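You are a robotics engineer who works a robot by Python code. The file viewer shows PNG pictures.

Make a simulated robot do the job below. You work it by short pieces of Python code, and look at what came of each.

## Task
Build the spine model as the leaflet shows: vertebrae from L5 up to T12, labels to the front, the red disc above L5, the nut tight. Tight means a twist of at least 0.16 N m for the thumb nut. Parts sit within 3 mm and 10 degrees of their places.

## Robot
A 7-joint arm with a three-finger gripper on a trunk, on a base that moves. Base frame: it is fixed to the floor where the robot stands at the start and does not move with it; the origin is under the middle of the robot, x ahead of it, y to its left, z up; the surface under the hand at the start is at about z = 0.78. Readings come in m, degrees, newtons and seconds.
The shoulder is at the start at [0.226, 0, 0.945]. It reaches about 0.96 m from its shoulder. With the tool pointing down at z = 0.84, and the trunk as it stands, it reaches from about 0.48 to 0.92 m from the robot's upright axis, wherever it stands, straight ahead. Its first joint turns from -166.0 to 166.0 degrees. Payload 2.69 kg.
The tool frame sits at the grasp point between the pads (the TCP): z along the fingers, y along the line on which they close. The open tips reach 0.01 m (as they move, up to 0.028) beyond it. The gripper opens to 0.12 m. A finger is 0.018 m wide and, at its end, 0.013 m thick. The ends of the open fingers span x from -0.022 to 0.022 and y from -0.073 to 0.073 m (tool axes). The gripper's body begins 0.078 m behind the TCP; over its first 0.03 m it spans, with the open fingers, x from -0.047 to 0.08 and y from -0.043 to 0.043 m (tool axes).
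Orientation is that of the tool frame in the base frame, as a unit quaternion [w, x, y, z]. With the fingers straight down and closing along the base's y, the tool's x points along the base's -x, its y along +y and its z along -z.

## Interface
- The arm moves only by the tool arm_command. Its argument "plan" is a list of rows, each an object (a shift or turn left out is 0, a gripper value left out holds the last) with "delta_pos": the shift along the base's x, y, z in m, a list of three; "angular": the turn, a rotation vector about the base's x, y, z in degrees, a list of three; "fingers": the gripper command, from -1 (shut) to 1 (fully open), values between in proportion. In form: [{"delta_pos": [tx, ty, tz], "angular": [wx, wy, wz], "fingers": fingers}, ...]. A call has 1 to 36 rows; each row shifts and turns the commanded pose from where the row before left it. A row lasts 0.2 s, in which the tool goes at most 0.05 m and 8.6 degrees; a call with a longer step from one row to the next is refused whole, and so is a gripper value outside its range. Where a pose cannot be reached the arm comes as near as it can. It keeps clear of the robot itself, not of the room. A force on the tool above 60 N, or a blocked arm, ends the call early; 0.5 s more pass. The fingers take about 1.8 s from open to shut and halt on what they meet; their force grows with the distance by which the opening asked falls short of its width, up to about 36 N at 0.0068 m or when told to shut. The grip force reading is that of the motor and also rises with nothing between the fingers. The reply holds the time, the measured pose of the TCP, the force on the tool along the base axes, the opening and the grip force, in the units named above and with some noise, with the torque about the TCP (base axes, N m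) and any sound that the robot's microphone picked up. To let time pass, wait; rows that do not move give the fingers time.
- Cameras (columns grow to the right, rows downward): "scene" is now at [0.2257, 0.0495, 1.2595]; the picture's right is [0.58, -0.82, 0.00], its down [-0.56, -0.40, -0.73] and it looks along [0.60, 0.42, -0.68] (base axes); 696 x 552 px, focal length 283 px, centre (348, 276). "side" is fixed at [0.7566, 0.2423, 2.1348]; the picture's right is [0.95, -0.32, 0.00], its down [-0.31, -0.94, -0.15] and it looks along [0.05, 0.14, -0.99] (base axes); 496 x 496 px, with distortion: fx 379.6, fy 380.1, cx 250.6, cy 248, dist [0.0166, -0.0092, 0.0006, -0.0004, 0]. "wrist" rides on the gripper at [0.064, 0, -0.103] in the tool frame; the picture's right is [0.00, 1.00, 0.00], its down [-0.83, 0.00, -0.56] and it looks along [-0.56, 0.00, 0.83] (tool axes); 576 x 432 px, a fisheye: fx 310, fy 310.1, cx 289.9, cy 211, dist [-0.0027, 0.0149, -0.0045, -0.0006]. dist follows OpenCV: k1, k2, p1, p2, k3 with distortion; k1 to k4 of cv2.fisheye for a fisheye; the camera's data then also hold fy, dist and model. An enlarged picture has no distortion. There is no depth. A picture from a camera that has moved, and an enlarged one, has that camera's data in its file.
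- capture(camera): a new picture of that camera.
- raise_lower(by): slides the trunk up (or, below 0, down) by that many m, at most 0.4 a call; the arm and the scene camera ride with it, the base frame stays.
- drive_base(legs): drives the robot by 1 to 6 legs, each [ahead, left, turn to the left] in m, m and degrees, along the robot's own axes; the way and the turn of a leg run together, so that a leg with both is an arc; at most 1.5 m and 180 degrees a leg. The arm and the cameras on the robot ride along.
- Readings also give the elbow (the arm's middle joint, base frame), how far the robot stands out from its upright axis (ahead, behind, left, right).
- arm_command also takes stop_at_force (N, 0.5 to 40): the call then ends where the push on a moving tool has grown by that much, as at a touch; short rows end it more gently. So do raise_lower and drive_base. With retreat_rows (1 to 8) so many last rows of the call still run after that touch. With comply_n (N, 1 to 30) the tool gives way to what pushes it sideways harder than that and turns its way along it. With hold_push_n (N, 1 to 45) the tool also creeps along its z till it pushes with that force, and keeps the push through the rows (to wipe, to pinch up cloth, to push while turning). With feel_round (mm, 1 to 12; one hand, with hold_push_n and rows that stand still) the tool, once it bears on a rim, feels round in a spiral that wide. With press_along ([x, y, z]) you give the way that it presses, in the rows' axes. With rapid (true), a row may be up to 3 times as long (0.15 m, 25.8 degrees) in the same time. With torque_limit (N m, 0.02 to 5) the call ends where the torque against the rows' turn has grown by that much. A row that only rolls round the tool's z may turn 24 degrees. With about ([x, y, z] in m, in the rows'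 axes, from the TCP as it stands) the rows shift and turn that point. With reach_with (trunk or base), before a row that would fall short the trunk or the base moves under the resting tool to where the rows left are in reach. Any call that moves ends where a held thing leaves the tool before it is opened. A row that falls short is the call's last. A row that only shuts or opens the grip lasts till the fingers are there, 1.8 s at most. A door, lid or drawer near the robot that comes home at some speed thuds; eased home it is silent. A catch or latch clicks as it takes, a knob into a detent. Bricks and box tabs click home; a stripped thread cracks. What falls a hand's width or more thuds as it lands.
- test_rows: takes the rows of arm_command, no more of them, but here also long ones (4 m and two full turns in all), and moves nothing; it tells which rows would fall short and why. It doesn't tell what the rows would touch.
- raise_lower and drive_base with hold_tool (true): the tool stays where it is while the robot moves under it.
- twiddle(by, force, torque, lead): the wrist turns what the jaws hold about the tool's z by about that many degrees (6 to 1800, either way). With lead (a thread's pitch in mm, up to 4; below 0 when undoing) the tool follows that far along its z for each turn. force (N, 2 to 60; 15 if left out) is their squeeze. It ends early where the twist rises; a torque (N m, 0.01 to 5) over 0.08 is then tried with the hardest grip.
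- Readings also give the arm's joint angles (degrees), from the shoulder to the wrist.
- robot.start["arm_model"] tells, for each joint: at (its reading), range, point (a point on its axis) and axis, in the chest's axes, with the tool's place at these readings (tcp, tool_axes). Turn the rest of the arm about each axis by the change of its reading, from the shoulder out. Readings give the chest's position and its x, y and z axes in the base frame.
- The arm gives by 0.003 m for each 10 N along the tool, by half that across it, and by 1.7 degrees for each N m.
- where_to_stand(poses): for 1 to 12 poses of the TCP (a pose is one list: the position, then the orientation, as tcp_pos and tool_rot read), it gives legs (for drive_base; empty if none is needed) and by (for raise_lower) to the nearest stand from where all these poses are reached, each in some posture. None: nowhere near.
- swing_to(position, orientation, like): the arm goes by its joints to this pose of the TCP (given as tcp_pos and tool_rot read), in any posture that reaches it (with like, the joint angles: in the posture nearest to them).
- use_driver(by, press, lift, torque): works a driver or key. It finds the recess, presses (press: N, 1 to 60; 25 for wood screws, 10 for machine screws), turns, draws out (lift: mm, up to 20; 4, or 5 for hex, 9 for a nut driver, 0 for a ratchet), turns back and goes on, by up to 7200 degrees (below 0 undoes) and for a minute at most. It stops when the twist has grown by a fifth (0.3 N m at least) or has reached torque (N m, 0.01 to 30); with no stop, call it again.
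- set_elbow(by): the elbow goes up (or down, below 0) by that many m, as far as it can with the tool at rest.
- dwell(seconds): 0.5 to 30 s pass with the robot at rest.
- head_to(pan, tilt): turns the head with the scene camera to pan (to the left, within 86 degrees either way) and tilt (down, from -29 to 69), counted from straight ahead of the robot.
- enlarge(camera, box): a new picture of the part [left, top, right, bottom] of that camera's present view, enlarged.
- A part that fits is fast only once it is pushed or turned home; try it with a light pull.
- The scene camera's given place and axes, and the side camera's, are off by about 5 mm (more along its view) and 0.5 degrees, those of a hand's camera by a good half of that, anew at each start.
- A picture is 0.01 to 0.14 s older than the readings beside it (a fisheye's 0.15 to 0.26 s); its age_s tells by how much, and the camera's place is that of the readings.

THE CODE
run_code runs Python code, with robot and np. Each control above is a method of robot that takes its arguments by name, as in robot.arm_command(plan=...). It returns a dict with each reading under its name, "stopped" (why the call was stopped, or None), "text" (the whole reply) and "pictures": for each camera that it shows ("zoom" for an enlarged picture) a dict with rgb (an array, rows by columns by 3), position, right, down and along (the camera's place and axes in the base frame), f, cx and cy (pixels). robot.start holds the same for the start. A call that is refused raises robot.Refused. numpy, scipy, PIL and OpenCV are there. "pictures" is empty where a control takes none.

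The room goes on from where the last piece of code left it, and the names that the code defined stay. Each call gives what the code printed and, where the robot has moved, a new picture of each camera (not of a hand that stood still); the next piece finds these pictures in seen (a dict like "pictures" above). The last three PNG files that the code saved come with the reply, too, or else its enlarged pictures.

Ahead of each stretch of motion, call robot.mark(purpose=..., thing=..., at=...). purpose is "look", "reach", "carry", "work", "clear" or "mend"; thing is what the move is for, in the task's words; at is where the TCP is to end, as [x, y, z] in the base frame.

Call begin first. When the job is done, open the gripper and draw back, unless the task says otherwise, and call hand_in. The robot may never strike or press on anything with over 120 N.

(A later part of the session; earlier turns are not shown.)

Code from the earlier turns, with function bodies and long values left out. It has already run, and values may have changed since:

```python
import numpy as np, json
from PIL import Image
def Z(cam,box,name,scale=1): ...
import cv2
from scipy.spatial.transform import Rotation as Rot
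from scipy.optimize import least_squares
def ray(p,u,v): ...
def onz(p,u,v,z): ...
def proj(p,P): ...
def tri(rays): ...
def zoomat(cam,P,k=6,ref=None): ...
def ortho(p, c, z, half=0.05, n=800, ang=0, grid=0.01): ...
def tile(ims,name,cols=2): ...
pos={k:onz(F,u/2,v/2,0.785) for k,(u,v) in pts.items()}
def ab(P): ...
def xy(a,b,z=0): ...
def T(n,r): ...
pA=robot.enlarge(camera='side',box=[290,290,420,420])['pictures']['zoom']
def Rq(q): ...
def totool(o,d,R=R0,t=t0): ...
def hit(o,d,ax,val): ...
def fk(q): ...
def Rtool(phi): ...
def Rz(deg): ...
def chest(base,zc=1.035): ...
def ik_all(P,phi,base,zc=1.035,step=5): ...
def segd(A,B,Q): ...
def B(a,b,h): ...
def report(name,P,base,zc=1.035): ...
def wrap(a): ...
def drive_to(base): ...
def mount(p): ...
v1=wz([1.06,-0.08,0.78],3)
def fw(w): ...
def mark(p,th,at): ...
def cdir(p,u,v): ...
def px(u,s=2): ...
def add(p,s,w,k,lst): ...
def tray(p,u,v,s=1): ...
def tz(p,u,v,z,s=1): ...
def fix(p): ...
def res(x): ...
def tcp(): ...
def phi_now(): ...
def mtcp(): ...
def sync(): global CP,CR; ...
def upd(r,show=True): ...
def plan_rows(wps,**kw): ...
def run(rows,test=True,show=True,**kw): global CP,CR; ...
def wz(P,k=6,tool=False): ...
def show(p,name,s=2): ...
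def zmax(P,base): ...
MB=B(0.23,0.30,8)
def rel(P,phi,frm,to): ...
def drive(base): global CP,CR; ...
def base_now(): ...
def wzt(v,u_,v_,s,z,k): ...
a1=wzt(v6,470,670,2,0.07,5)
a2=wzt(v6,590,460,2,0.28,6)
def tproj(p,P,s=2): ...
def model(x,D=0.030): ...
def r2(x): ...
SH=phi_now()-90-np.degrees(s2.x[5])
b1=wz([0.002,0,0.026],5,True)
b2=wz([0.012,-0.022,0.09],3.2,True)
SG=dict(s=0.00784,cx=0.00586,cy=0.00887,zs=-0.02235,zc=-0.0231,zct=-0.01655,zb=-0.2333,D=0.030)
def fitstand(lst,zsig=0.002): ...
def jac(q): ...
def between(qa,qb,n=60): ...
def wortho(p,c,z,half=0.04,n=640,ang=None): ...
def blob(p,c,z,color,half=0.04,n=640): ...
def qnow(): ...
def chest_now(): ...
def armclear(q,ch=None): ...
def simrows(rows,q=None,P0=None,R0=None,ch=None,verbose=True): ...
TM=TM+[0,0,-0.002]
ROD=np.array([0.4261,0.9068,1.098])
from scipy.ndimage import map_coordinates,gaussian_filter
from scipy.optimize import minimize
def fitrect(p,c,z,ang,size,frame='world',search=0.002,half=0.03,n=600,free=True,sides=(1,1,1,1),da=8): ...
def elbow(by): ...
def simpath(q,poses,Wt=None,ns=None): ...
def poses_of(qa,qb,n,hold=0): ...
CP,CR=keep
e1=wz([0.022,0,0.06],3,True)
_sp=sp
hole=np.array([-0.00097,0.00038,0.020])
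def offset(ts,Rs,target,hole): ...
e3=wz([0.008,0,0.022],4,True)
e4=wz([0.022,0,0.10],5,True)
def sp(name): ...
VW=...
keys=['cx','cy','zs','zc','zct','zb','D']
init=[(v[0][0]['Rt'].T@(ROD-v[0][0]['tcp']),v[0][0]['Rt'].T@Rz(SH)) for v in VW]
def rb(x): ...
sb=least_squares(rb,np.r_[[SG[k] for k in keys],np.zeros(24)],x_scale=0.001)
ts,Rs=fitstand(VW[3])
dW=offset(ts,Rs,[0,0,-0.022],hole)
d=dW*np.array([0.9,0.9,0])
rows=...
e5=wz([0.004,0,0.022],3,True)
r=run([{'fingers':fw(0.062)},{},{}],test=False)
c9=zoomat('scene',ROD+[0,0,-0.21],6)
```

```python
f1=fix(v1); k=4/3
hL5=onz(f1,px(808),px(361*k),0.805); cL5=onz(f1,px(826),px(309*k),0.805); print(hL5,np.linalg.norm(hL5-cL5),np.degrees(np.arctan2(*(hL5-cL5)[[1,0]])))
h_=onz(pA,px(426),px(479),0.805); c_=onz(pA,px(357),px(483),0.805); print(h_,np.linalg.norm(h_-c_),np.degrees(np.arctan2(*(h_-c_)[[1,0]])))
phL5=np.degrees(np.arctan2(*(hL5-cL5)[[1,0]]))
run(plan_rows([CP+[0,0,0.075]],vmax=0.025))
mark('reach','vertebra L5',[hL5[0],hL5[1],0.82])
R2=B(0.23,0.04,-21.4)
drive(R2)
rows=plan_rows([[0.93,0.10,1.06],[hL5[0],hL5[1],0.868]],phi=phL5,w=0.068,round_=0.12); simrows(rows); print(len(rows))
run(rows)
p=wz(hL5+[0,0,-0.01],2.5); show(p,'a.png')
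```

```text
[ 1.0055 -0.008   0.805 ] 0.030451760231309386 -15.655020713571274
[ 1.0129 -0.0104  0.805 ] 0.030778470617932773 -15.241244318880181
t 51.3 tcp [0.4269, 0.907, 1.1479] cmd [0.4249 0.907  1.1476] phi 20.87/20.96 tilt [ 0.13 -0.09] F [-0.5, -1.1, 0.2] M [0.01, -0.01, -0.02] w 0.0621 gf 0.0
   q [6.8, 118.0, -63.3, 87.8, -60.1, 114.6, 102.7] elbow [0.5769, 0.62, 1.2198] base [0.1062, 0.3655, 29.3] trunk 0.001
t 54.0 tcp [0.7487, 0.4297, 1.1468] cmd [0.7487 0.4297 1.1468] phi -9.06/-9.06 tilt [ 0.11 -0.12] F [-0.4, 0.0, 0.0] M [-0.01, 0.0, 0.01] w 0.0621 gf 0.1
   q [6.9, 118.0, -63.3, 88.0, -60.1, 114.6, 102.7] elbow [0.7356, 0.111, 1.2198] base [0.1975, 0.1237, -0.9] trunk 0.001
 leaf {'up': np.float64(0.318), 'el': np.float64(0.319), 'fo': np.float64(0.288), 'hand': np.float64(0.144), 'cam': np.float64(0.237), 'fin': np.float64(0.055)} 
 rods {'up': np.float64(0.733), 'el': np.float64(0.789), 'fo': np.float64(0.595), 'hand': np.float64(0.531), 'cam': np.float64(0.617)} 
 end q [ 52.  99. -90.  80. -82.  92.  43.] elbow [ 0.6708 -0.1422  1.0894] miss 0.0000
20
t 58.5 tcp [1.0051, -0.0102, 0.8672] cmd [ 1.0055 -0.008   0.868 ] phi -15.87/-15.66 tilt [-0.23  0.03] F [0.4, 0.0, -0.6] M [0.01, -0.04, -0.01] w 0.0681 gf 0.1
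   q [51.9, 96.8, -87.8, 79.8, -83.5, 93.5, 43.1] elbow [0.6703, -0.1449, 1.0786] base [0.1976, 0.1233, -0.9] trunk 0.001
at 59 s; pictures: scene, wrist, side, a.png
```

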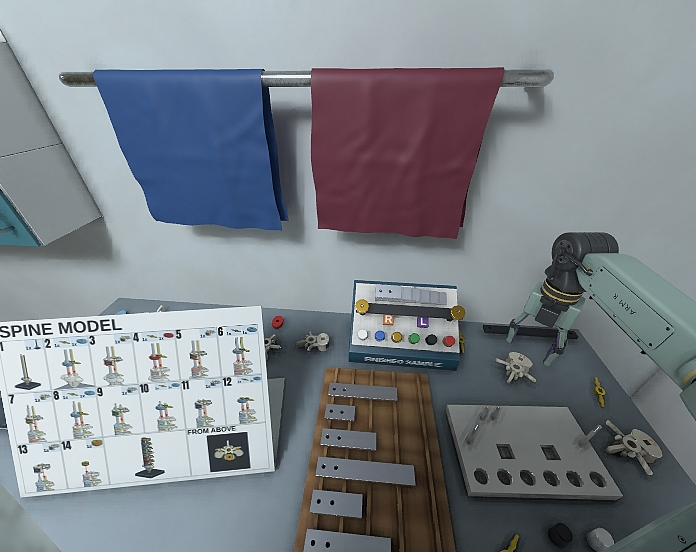

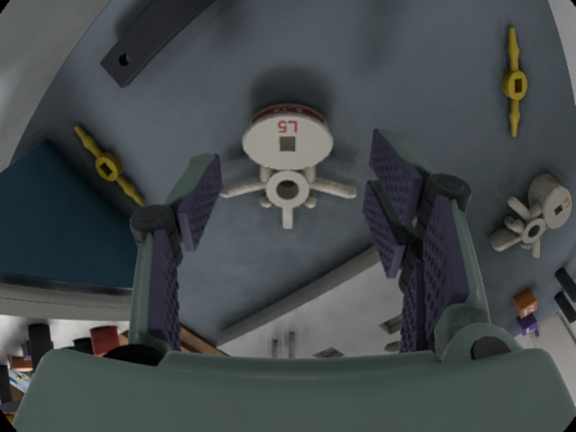

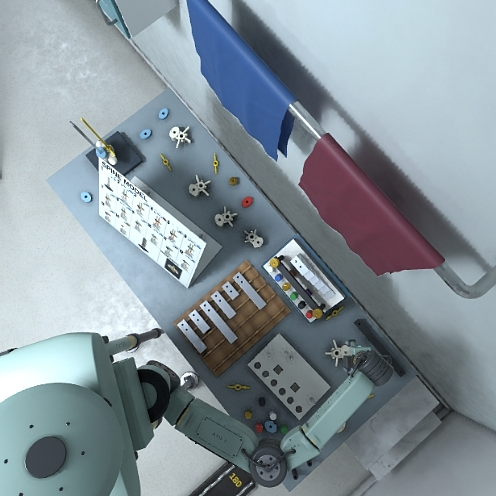

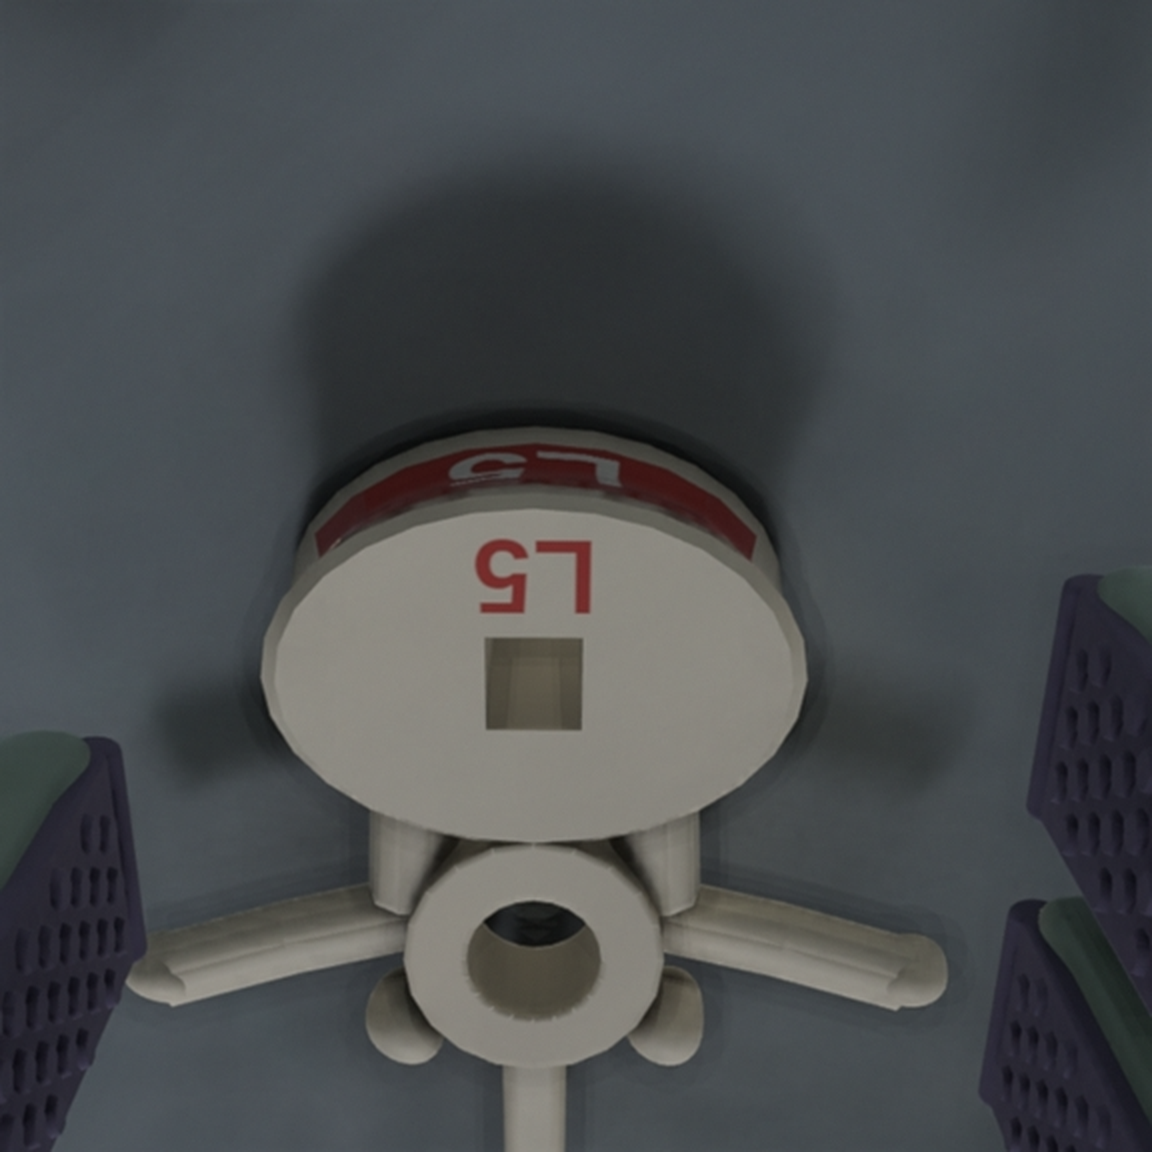

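```python
def fitcirc(p,c,z,rad,frame='tool',search=0.002,half=0.012,n=300,arc=(0,360),free=True):
    s=(np.arange(n)+0.5-n/2)*2*half/n
    P=np.stack(np.broadcast_arrays(c[0]+s[None,:],c[1]+s[:,None],np.full((1,1),z)),-1).reshape(-1,3)
    Pt=(P-p['tcp'])@p['Rt'] if frame=='world' else P
    uv=tproj(p,Pt,1).reshape(n,n,2).astype(np.float32); im=cv2.remap(p['rgb'],uv[...,0],uv[...,1],cv2.INTER_CUBIC)
    g=gaussian_filter(np.log(im.astype(float)+30),(2,2,0)); k=n/2/half; t=np.radians(np.linspace(*arc,60,endpoint=False)); N=np.stack([np.cos(t),np.sin(t)],1)
    def val(Q):
        ij=(Q*k+n/2-0.5); return np.stack([map_coordinates(g[...,ch],[ij[:,1],ij[:,0]],order=1) for ch in range(3)],1)
    def cost(x): 
        Q=x[:2]+N*x[2]; return -np.sqrt(np.linalg.norm(val(Q+N*0.0002)-val(Q-N*0.0002),axis=1)+1e-4).mean()
    cand=[np.array([dx,dy,rad+dr]) for dx in np.arange(-search,search+1e-6,0.0004) for dy in np.arange(-search,search+1e-6,0.0004) for dr in((-0.0004,0,0.0004) if free else (0,))]
    x0=cand[int(np.argmin([cost(x) for x in cand]))]; sc=np.array([1e-3,1e-3,1e-3 if free else 1e-9])
    b=minimize(lambda y:cost(x0+y*sc),np.zeros(3),method='Nelder-Mead',options=dict(initial_simplex=np.vstack([np.zeros(3),np.eye(3)*0.3]),xatol=1e-3,fatol=1e-5)); x=x0+b.x*sc
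    vis=im.copy()
    for q_ in ((x[:2]+N*x[2])*k+n/2-0.5)[::2]: cv2.circle(vis,(int(round(q_[0])),int(round(q_[1]))),1,(255,0,255),-1)
    vis=vis[::-1] if frame=='world' else vis.transpose(1,0,2)[::-1]
    return np.array([c[0]+x[0],c[1]+x[1],z]),x[2],Image.fromarray(np.ascontiguousarray(vis))
def rescale(P,k): return TM+(P-TM)*k
def fitvert(p,c,z,ang=0,search=0.003,name='a.png'):
    """tool frame; front of the vertebra along +x turned by ang"""
    H_,an,sc,i1=fitrect(p,c,z,ang,(0.0092,0.0092),'tool',search=search,half=0.012,n=300,da=0)
    a=np.radians(an); C_,rad,i2=fitcirc(p,H_[:2]-SG['D']*np.array([np.cos(a),np.sin(a)]),z,0.0068,search=0.0016)
    D_=np.linalg.norm(H_-C_); k=SG['D']/D_; yaw=np.degrees(np.arctan2(*(H_-C_)[[1,0]]))
    tile([i1,i2],name); H2=rescale(H_,k)
    print('hole',H2*1000,'yaw %.2f (square %.2f) side %.2f canal r %.2f k %.4f'%(yaw,an,9.2*sc*k,rad*k*1000,k))
    return H2,yaw
c0=tz(p,534,684,0.063,2)
Ht,yaw=fitvert(p,c0,0.063)
z=Ht[2]; print('top world',CP+CR@Ht,'width',(tz(p,807,675,z+0.002,2)-tz(p,261,672,z+0.002,2))*1000,'front',tz(p,534,487,z+0.002,2)*1000,'tp',tz(p,800,905,z+0.008,2)*1000,tz(p,250,900,z+0.008,2)*1000)
print('canal bottom',hit(*tray(p,534,946,2),0,tz(p,534,1021,z,2)[0])*1000)
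c10=zoomat('scene',hL5,6); show(c10,'b.png',1.5)
```

```text
hole [-1.8533 -3.6804 63.6473] yaw 0.04 (square 0.00) side 9.24 canal r 7.06 k 1.0039
top world [ 1.0047 -0.004   0.8044] width [-0.0072 52.7219  0.    ] front [16.2352 -3.6695 65.6473] tp [-29.7819  25.0097  71.6473] [-29.5341 -34.3158  71.6473]
canal bottom [-39.7238  -3.7584  79.9973]
at 59 s; pictures: a.png, b.png
```

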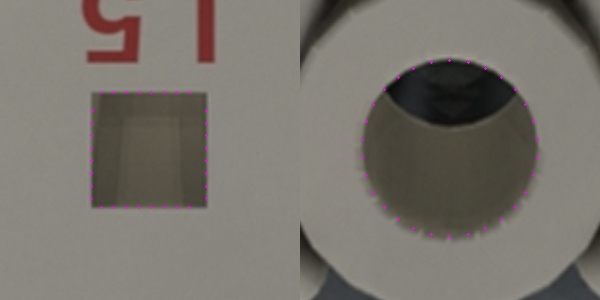

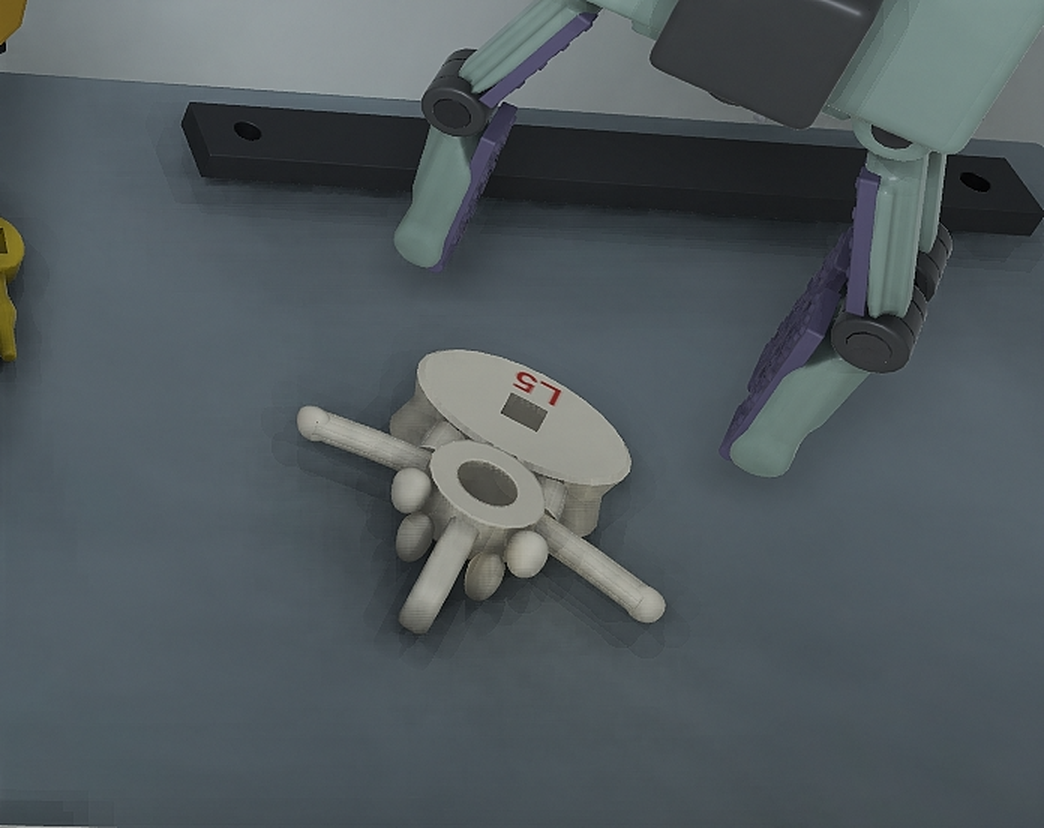

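```python
GX=np.array([-0.001,0.0,0.0])
def grasp_target(Ht,yaw,ztool):
    Pw=CP+CR@Ht; ph=phi_now()-yaw
    return Pw-Rtool(ph)@(GX+[0,0,ztool]),ph
G,ph=grasp_target(Ht,yaw,0.0138); print(G,ph)
rows=plan_rows([[G[0],G[1],G[2]+0.025],G],phi=ph,vmax=0.016,round_=0.02)
run(rows+[{},{'fingers':fw(0.047)}])
g1=wz([-0.012,0,0.014],2.5,True); show(g1,'b.png')
Hh,yawh=fitvert(g1,[-0.001,0],0.0138)
```

```text
[ 1.0057 -0.0043  0.8182] -15.694490143947526
t 61.3 tcp [1.0058, -0.0059, 0.8195] cmd [ 1.0057 -0.0043  0.8182] phi -15.87/-15.69 tilt [-0.13 -0.1 ] F [-0.3, 0.2, 1.0] M [-0.01, -0.01, 0.0] w 0.0505 gf 13.7
   q [51.7, 93.4, -91.0, 81.0, -86.4, 89.8, 44.2] elbow [0.6727, -0.1439, 1.0571] base [0.1976, 0.1233, -0.9] trunk 0.001
    {'mean force': [-0.03, -0.12, 0.05]}
hole [-1.3815  0.4246 14.8039] yaw -0.74 (square -0.68) side 9.25 canal r 7.07 k 1.0086
at 61 s; pictures: scene, wrist, side, b.png, a.png
```

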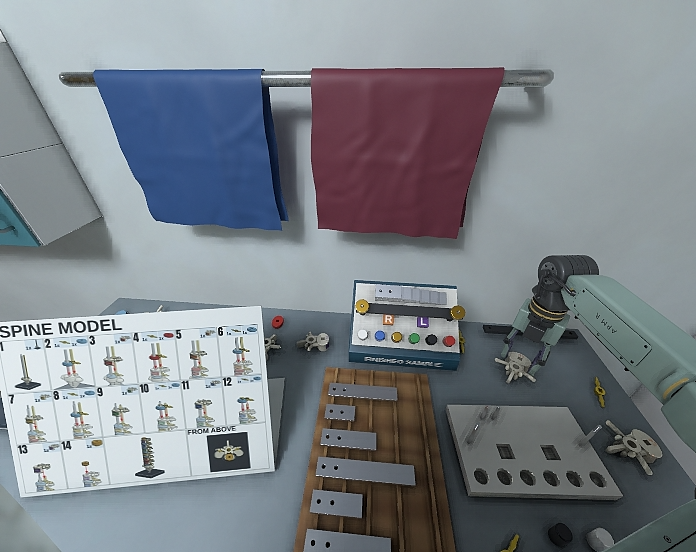

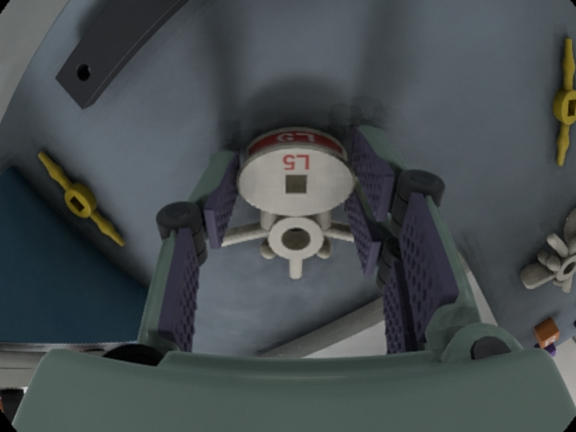

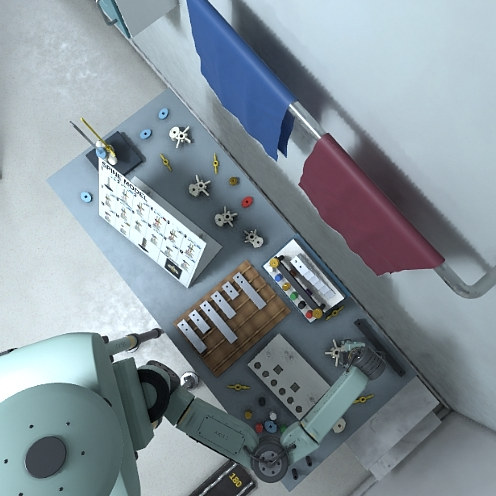

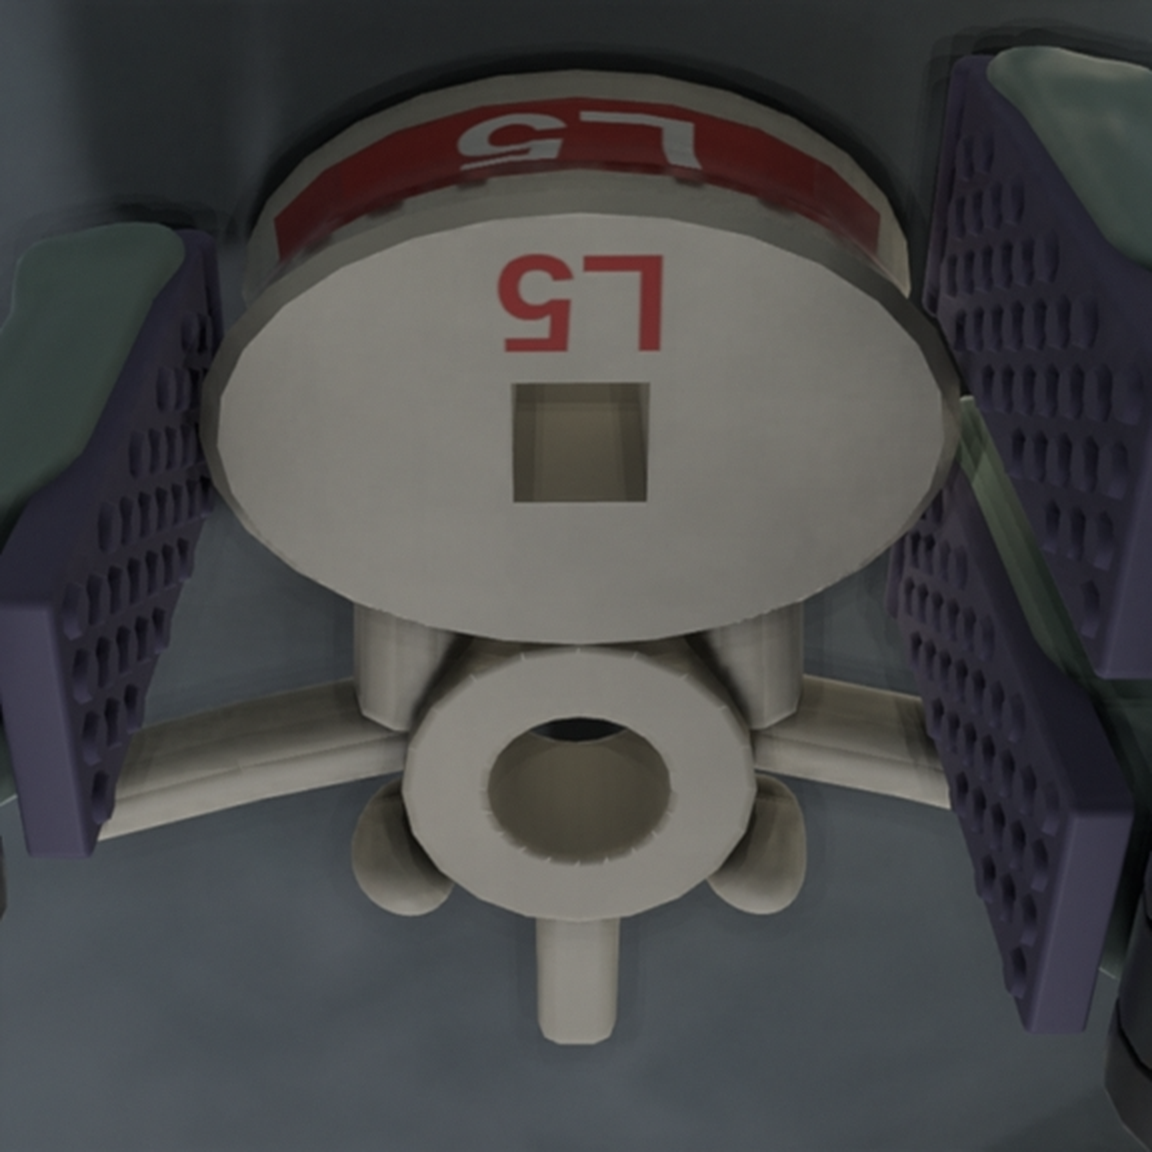

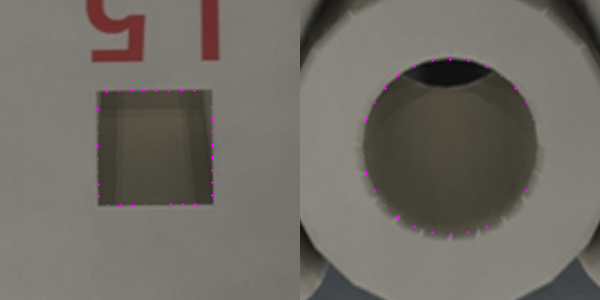

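```python
n3v=wz(pos['n3']+[-0.007,0.004,0],2.5); show(n3v,'c.png',1.5)
def carry_from_right(H,phi,dphi=None,via=None,w=None,up=0.10):
    Pc,phc=rel(H,phi,base_now(),MB)
    if dphi is not None: d=wrap(phc-phi_now()); dphi=d+360*round((dphi-d)/360)
    wps=[CP+[0,0,up]]+([via] if via is not None else [])+[Pc]
    rows=plan_rows(wps,phi=phc,dphi=dphi,turn=(0.12,1),round_=0.09,wmax=8.4,w=w); simrows(rows); print(len(rows))
    run(rows); drive(MB)
H=ROD+Rz(SH)@np.array([0.020,0,0]); H[2]=1.155
mark('carry','vertebra L5',[ROD[0],ROD[1],1.03])
carry_from_right(H,SH+180,dphi=187,via=[0.92,0.10,1.12],w=0.045)
g2=wz([0.018,0,0.075],3,True); show(g2,'b.png')
g1=wz([-0.012,0,0.014],3,True); Hh,yawh=fitvert(g1,Hh,Hh[2])
```

```text
leaf {'up': np.float64(0.32), 'el': np.float64(0.325), 'fo': np.float64(0.3), 'hand': np.float64(0.16), 'cam': np.float64(0.208), 'fin': np.float64(0.075)} 
 rods {'up': np.float64(0.733), 'el': np.float64(0.79), 'fo': np.float64(0.611), 'hand': np.float64(0.546), 'cam': np.float64(0.543)} 
 end q [  8. 121. -66.  84. -59. 113. -82.] elbow [0.7305 0.1038 1.2319] miss 0.0000
30
t 67.7 tcp [0.7701, 0.4247, 1.1559] cmd [0.7697 0.4267 1.155 ] phi 170.71/170.68 tilt [-0.13 -0.22] F [-1.5, -0.5, 0.0] M [0.0, 0.02, 0.05] w 0.0505 gf 20.5
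   q [7.0, 118.6, -64.4, 84.1, -60.9, 115.4, -81.3] elbow [0.7376, 0.1078, 1.2211] base [0.1976, 0.1233, -0.9] trunk 0.001
t 70.3 tcp [0.4497, 0.907, 1.1543] cmd [0.4497 0.907  1.1543] phi -159.13/-159.13 tilt [-0.09 -0.13] F [0.5, 0.3, -0.7] M [0.04, 0.01, -0.02] w 0.0505 gf 20.7
   q [7.0, 118.6, -64.3, 84.0, -61.0, 115.4, -81.3] elbow [0.5802, 0.6143, 1.2233] base [0.1072, 0.3571, 29.2] trunk 0.001
hole [-1.9606  0.4947 15.758 ] yaw -0.71 (square -0.56) side 9.31 canal r 7.09 k 1.0081
at 70 s; pictures: scene, wrist, side, c.png, b.png, a.png
```

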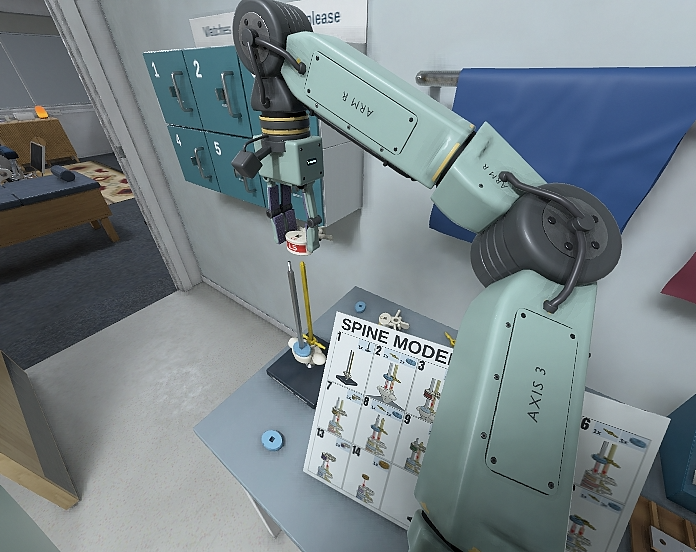

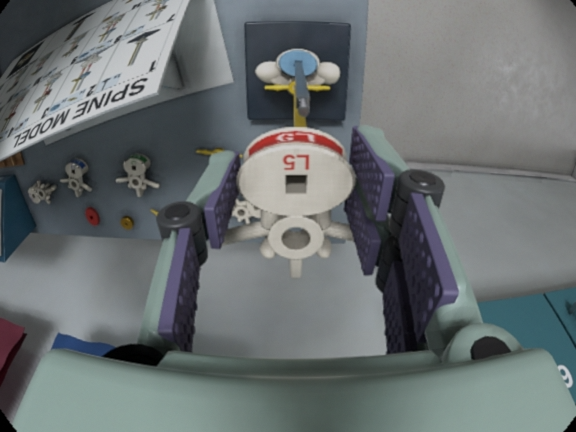

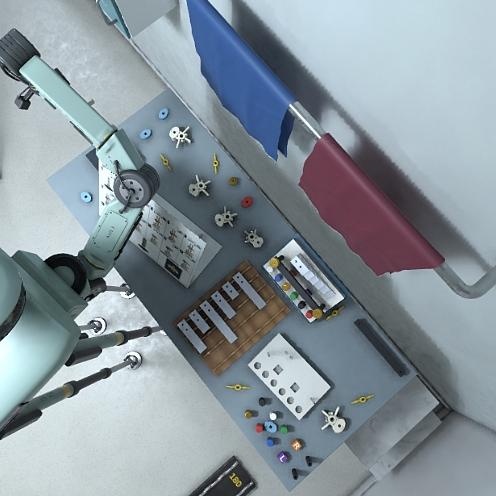

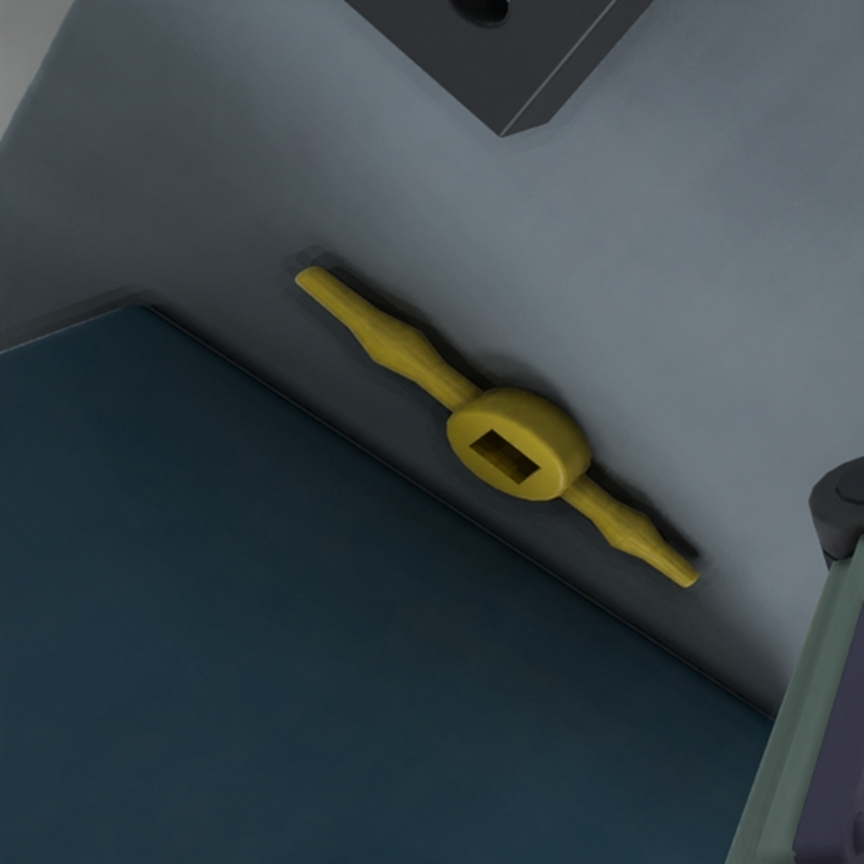

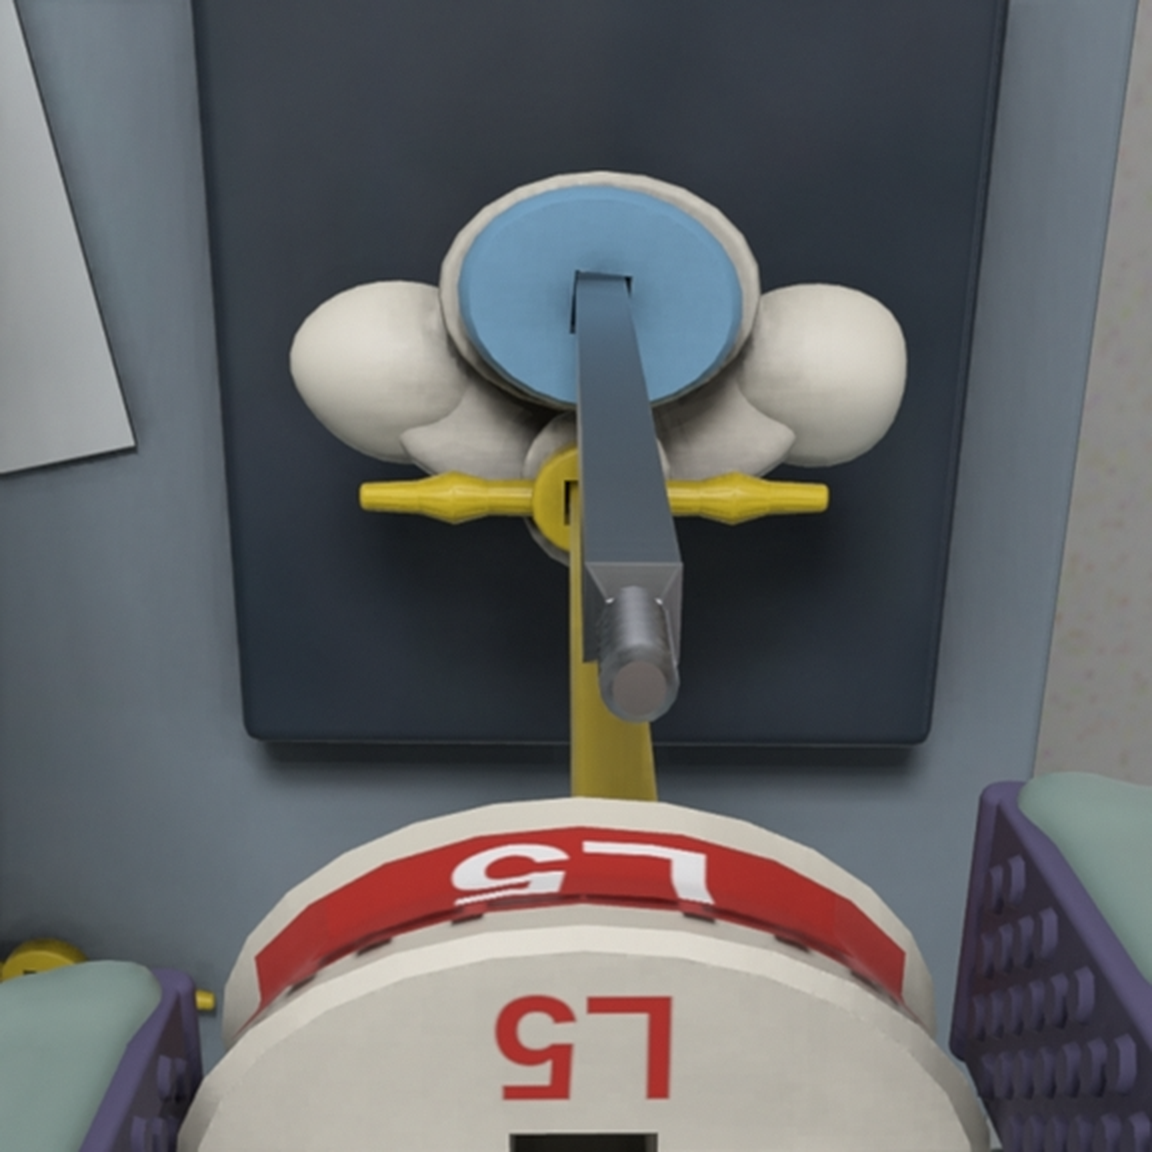

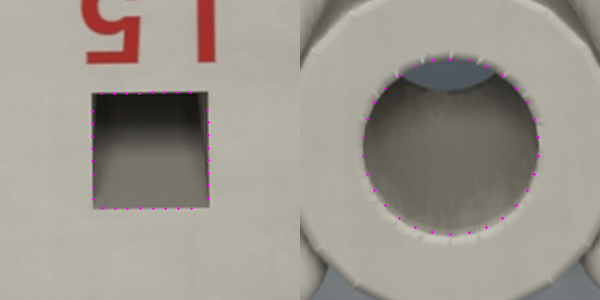

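```python
_sp2=sp
LEV=[0.010]
def sp(name):
    if isinstance(name,str) and name[:2]=='rt':
        return np.array([(1 if name[2]=='B' else -1)*0.004,(1 if name[3]=='L' else -1)*0.004,SG['zb']+LEV[0]])
    return _sp2(name)
ts,Rs=fitstand([(g2,'rsFR',584,562),(g2,'rsFL',683,563),(g2,'rsBR',583,661),(g2,'rsBL',679,662),(g2,'tip',639,684),(g2,'rtFR',578,276),(g2,'rtFL',627,277)],zsig=0.001)
print('rod world',CP+CR@ts)
hole=np.array([-0.0014,0.00045,0.0148]); hb=hole+[0,0,0.0245]
dW=offset(ts,Rs,'tip',hb); print(dW*1000)
def aimphi(Rs,yaw,front=180):
    # the stand's back direction as the tool sees it, against the part's axis
    a=np.degrees(np.arctan2(Rs[1,0],Rs[0,0])); return phi_now()-wrap(a-(yaw+front))
ph=aimphi(Rs,-0.7); print(ph,SH+180-0.7-360)
```

```text
stand in tool [19.3796  4.919  56.1634] expected [22.1235  8.219  56.3   ] rot deg [-0.5332 -0.1189  0.0542] res 0.55 sd [0.236  0.0714 0.8768]
rod world [0.4298 0.9047 1.0981]
[-20.9822  -3.4044 -16.861 ]
-159.7955263408139 -159.7407561336767
at 70 s; pictures: none, as the robot has not moved
```

```python
tgt=CP+dW
run(plan_rows([tgt+[0,0,0.012],tgt+[0,0,0.003]],phi=ph,vmax=0.008,round_=0.008),test=False)
g3=wz([0.004,0,0.10],4,True); show(g3,'a.png')
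c11=zoomat('scene',ROD+[0,0,0.0],6); show(c11,'b.png',2)
```

```text
t 71.7 tcp [0.4275, 0.9047, 1.1422] cmd [0.4287 0.9036 1.1404] phi -159.49/-159.80 tilt [-0.21 -0.15] F [0.0, 0.1, 0.0] M [0.01, -0.01, -0.01] w 0.0505 gf 20.6
   q [6.8, 118.1, -64.5, 87.8, -60.0, 113.5, -77.2] elbow [0.5821, 0.6178, 1.2195] base [0.107, 0.3574, 29.2] trunk 0.001
at 72 s; pictures: scene, wrist, side, a.png, b.png
```

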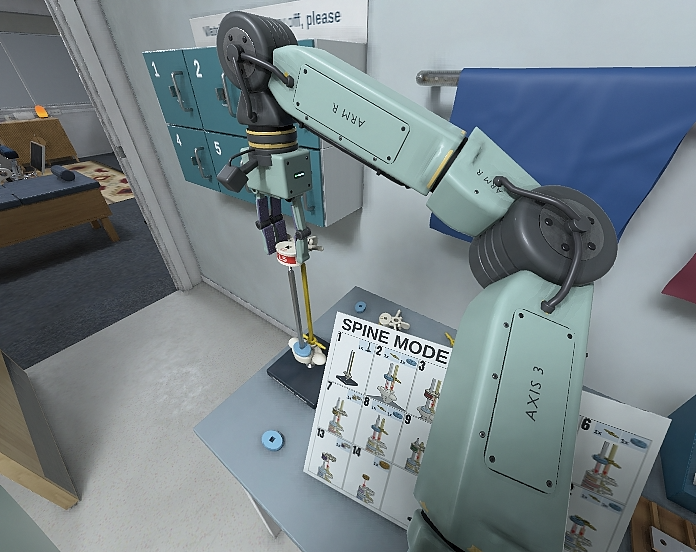

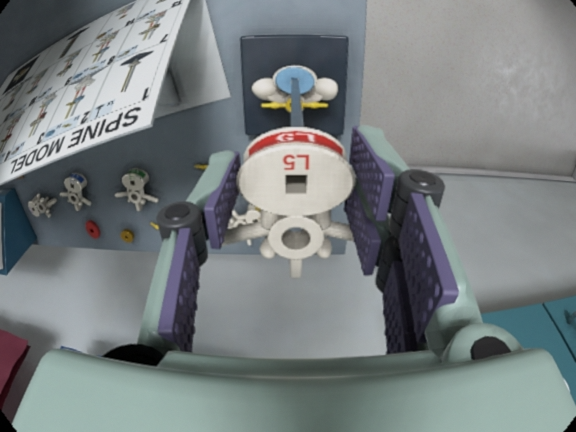

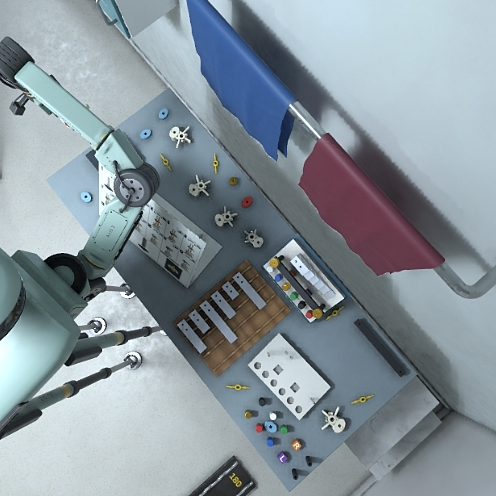

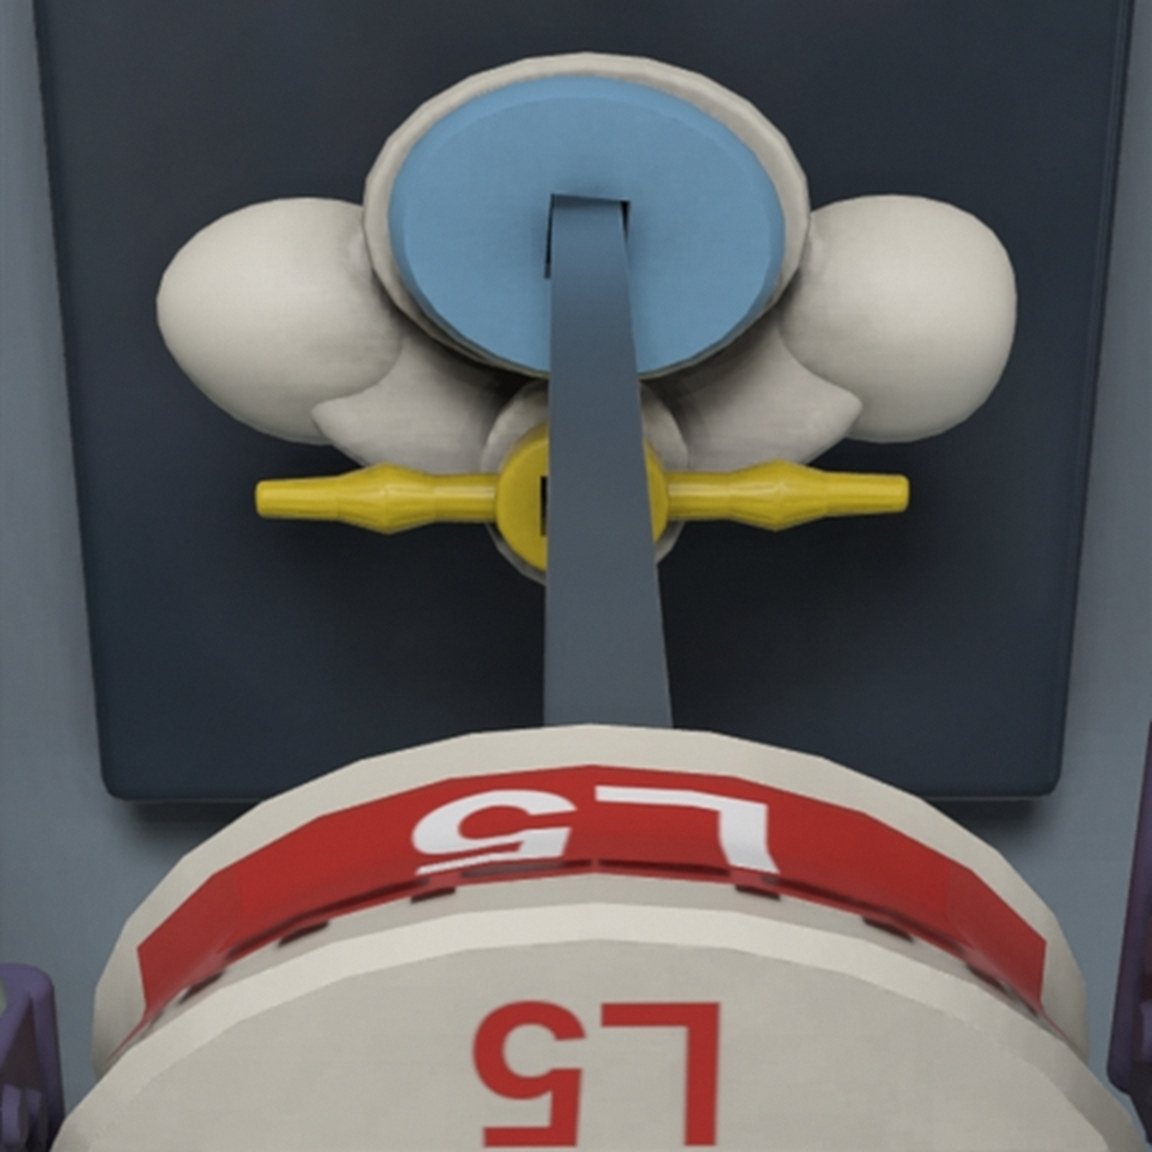

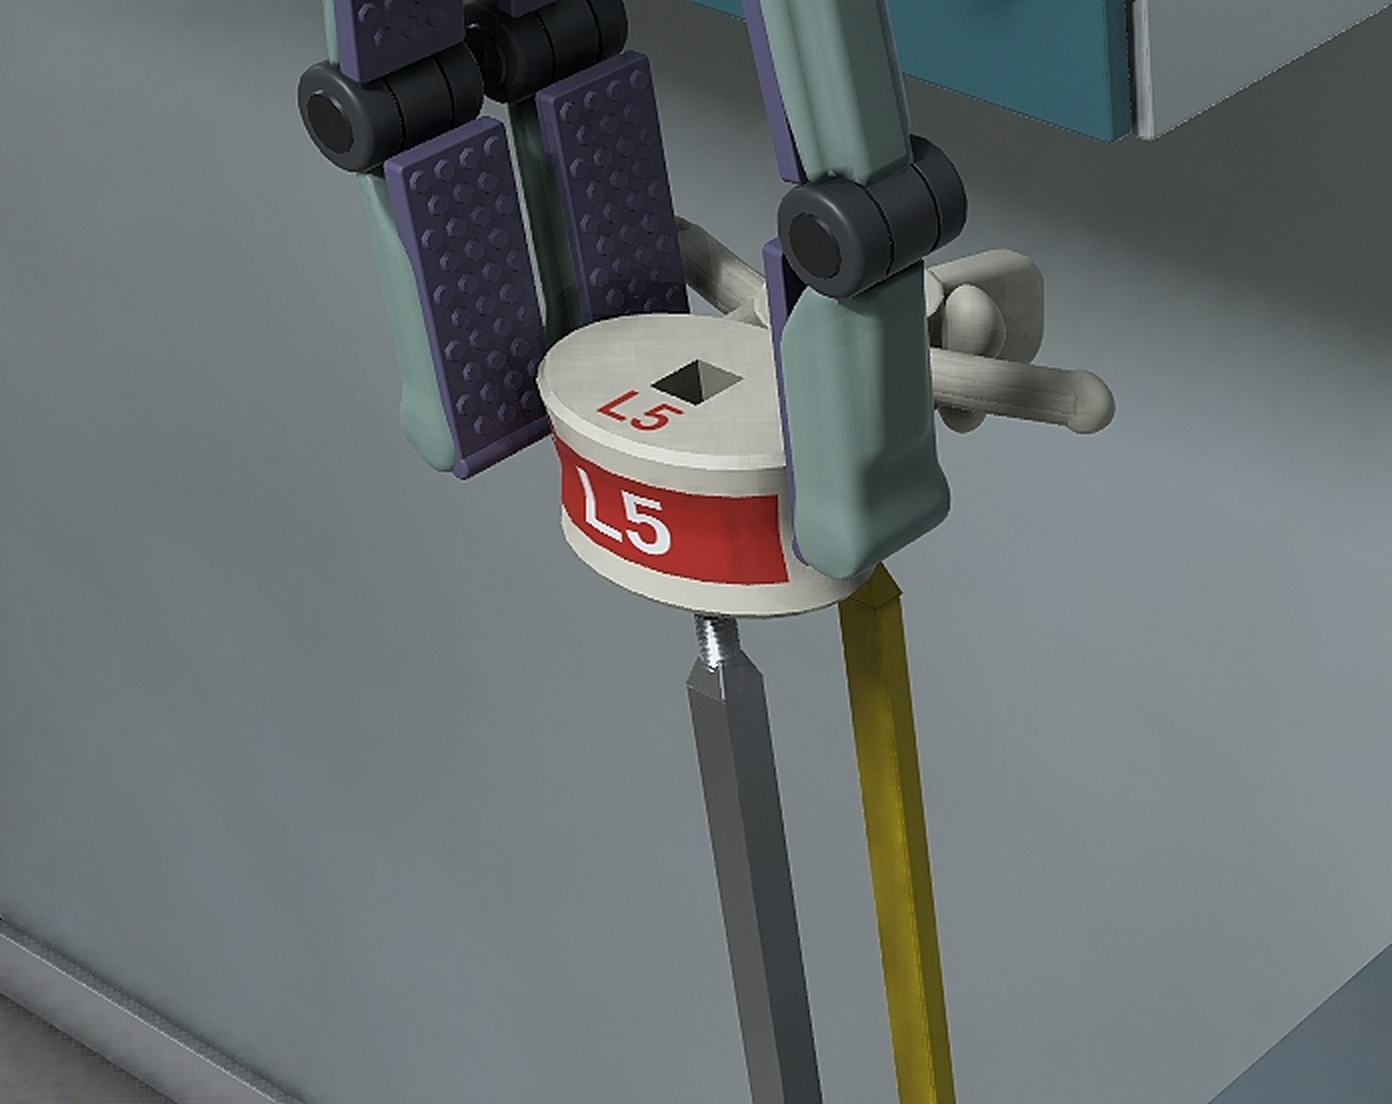

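```python
def scene_off(c,holeuv,r1,r2,s=2,zh=None):
    """sideways offset (m) of the held hole from the rod's line, and that direction"""
    o,d1=ray(c,px(r1[0],s),px(r1[1],s)); _,d2=ray(c,px(r2[0],s),px(r2[1],s)); n=np.cross(d1,d2); n/=np.linalg.norm(n)
    _,dh=ray(c,px(holeuv[0],s),px(holeuv[1],s)); dist=np.linalg.norm(ROD[:2]-o[:2])/np.linalg.norm(dh[:2])
    return float(n@dh*dist),n
def shaft_y(p,uL,uR,v,xr,zq,v2=None):
    """tool y of the rod's middle at depth zq, from its edges in the hand picture"""
    a=hit(*tray(p,uL,v,2),0,xr+0.004); b=hit(*tray(p,uR,v,2),0,xr+0.004); return (a+b)/2,(b-a)[1]
def solve_off(so,n,ytool):
    # unknown shift d (world xy) that brings the hole to the rod: n.d=-so, ytool axis . d = ytool
    A=np.array([n[:2],CR[:2,1]]); d=np.linalg.solve(A,[-so,ytool]); return np.r_[d,0]
so,n=scene_off(c11,(697,381),(725,680),(786.5,1104)); print(so,n)
m1,w_=shaft_y(g3,545,672,725,-0.0005,0); m0,w0=shaft_y(g3,552,625,205,-0.0005,0); print(m1*1000,w_,m0*1000,w0)
yr=m1[1]+(m1[1]-m0[1])/(m1[2]-m0[2])*(0.04-m1[2]); print(yr)
d=solve_off(so,n,yr-hole[1]); print(d*1000,CR.T@d*1000)
```

```text
-0.0020502246388052086 [-0.9469  0.3216 -0.0001]
[ 3.5     2.0987 78.5805] 0.007992205263205196 [  3.5      3.0866 263.9335] 0.00844613460020071
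0.0018930217186958137
[-1.8777  0.8466  0.    ] [1.4698 1.443  0.    ]
at 72 s; pictures: none, as the robot has not moved
```

```python
def thread(d,slow,total,force=7,v1=0.0025,v2=0.005):
    rows=[{'delta_pos':[float(d[0]),float(d[1]),0.0]}] if np.linalg.norm(d)>2e-4 else []
    n1=int(round(slow/v1)); rows+=[{'delta_pos':[0,0,-slow/n1]}]*n1 if n1 else []
    rest=total-slow; n2=int(np.ceil(rest/v2)); rows+=[{'delta_pos':[0,0,-rest/n2]}]*n2 if n2>0 else []
    simrows(rows); return run(rows,test=False,stop_at_force=force)
r=thread(CR@np.array([0.0013,0.0014,0]),0.03,CP[2]-1.029)
g4=wz([-0.008,0,0.014],2.5,True); show(g4,'a.png',1.5)
c11=zoomat('scene',ROD+[0,0,-0.06],4); show(c11,'b.png',1.5)
```

```text
leaf {'up': np.float64(0.065), 'el': np.float64(0.064), 'fo': np.float64(0.119), 'hand': np.float64(0.072), 'cam': np.float64(0.139), 'fin': np.float64(0.056)} 
 rods {'up': np.float64(0.313), 'el': np.float64(0.27), 'fo': np.float64(0.123), 'hand': np.float64(-0.04), 'cam': np.float64(0.061)} 
 end q [ 11. 112. -73. 102. -64. 101. -74.] elbow [0.6078 0.6041 1.1819] miss 0.0000
t 78.0 tcp [0.4258, 0.9045, 1.0306] cmd [0.427  0.9045 1.029 ] phi -159.61/-159.80 tilt [0. 0.] F [-1.7, 1.9, 0.8] M [0.05, 0.03, 0.01] w 0.0505 gf 20.6
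   q [10.3, 109.3, -70.4, 102.2, -66.2, 103.8, -72.9] elbow [0.6144, 0.6092, 1.1628] base [0.107, 0.3574, 29.2] trunk 0.001
at 78 s; pictures: scene, wrist, side, a.png, b.png
```

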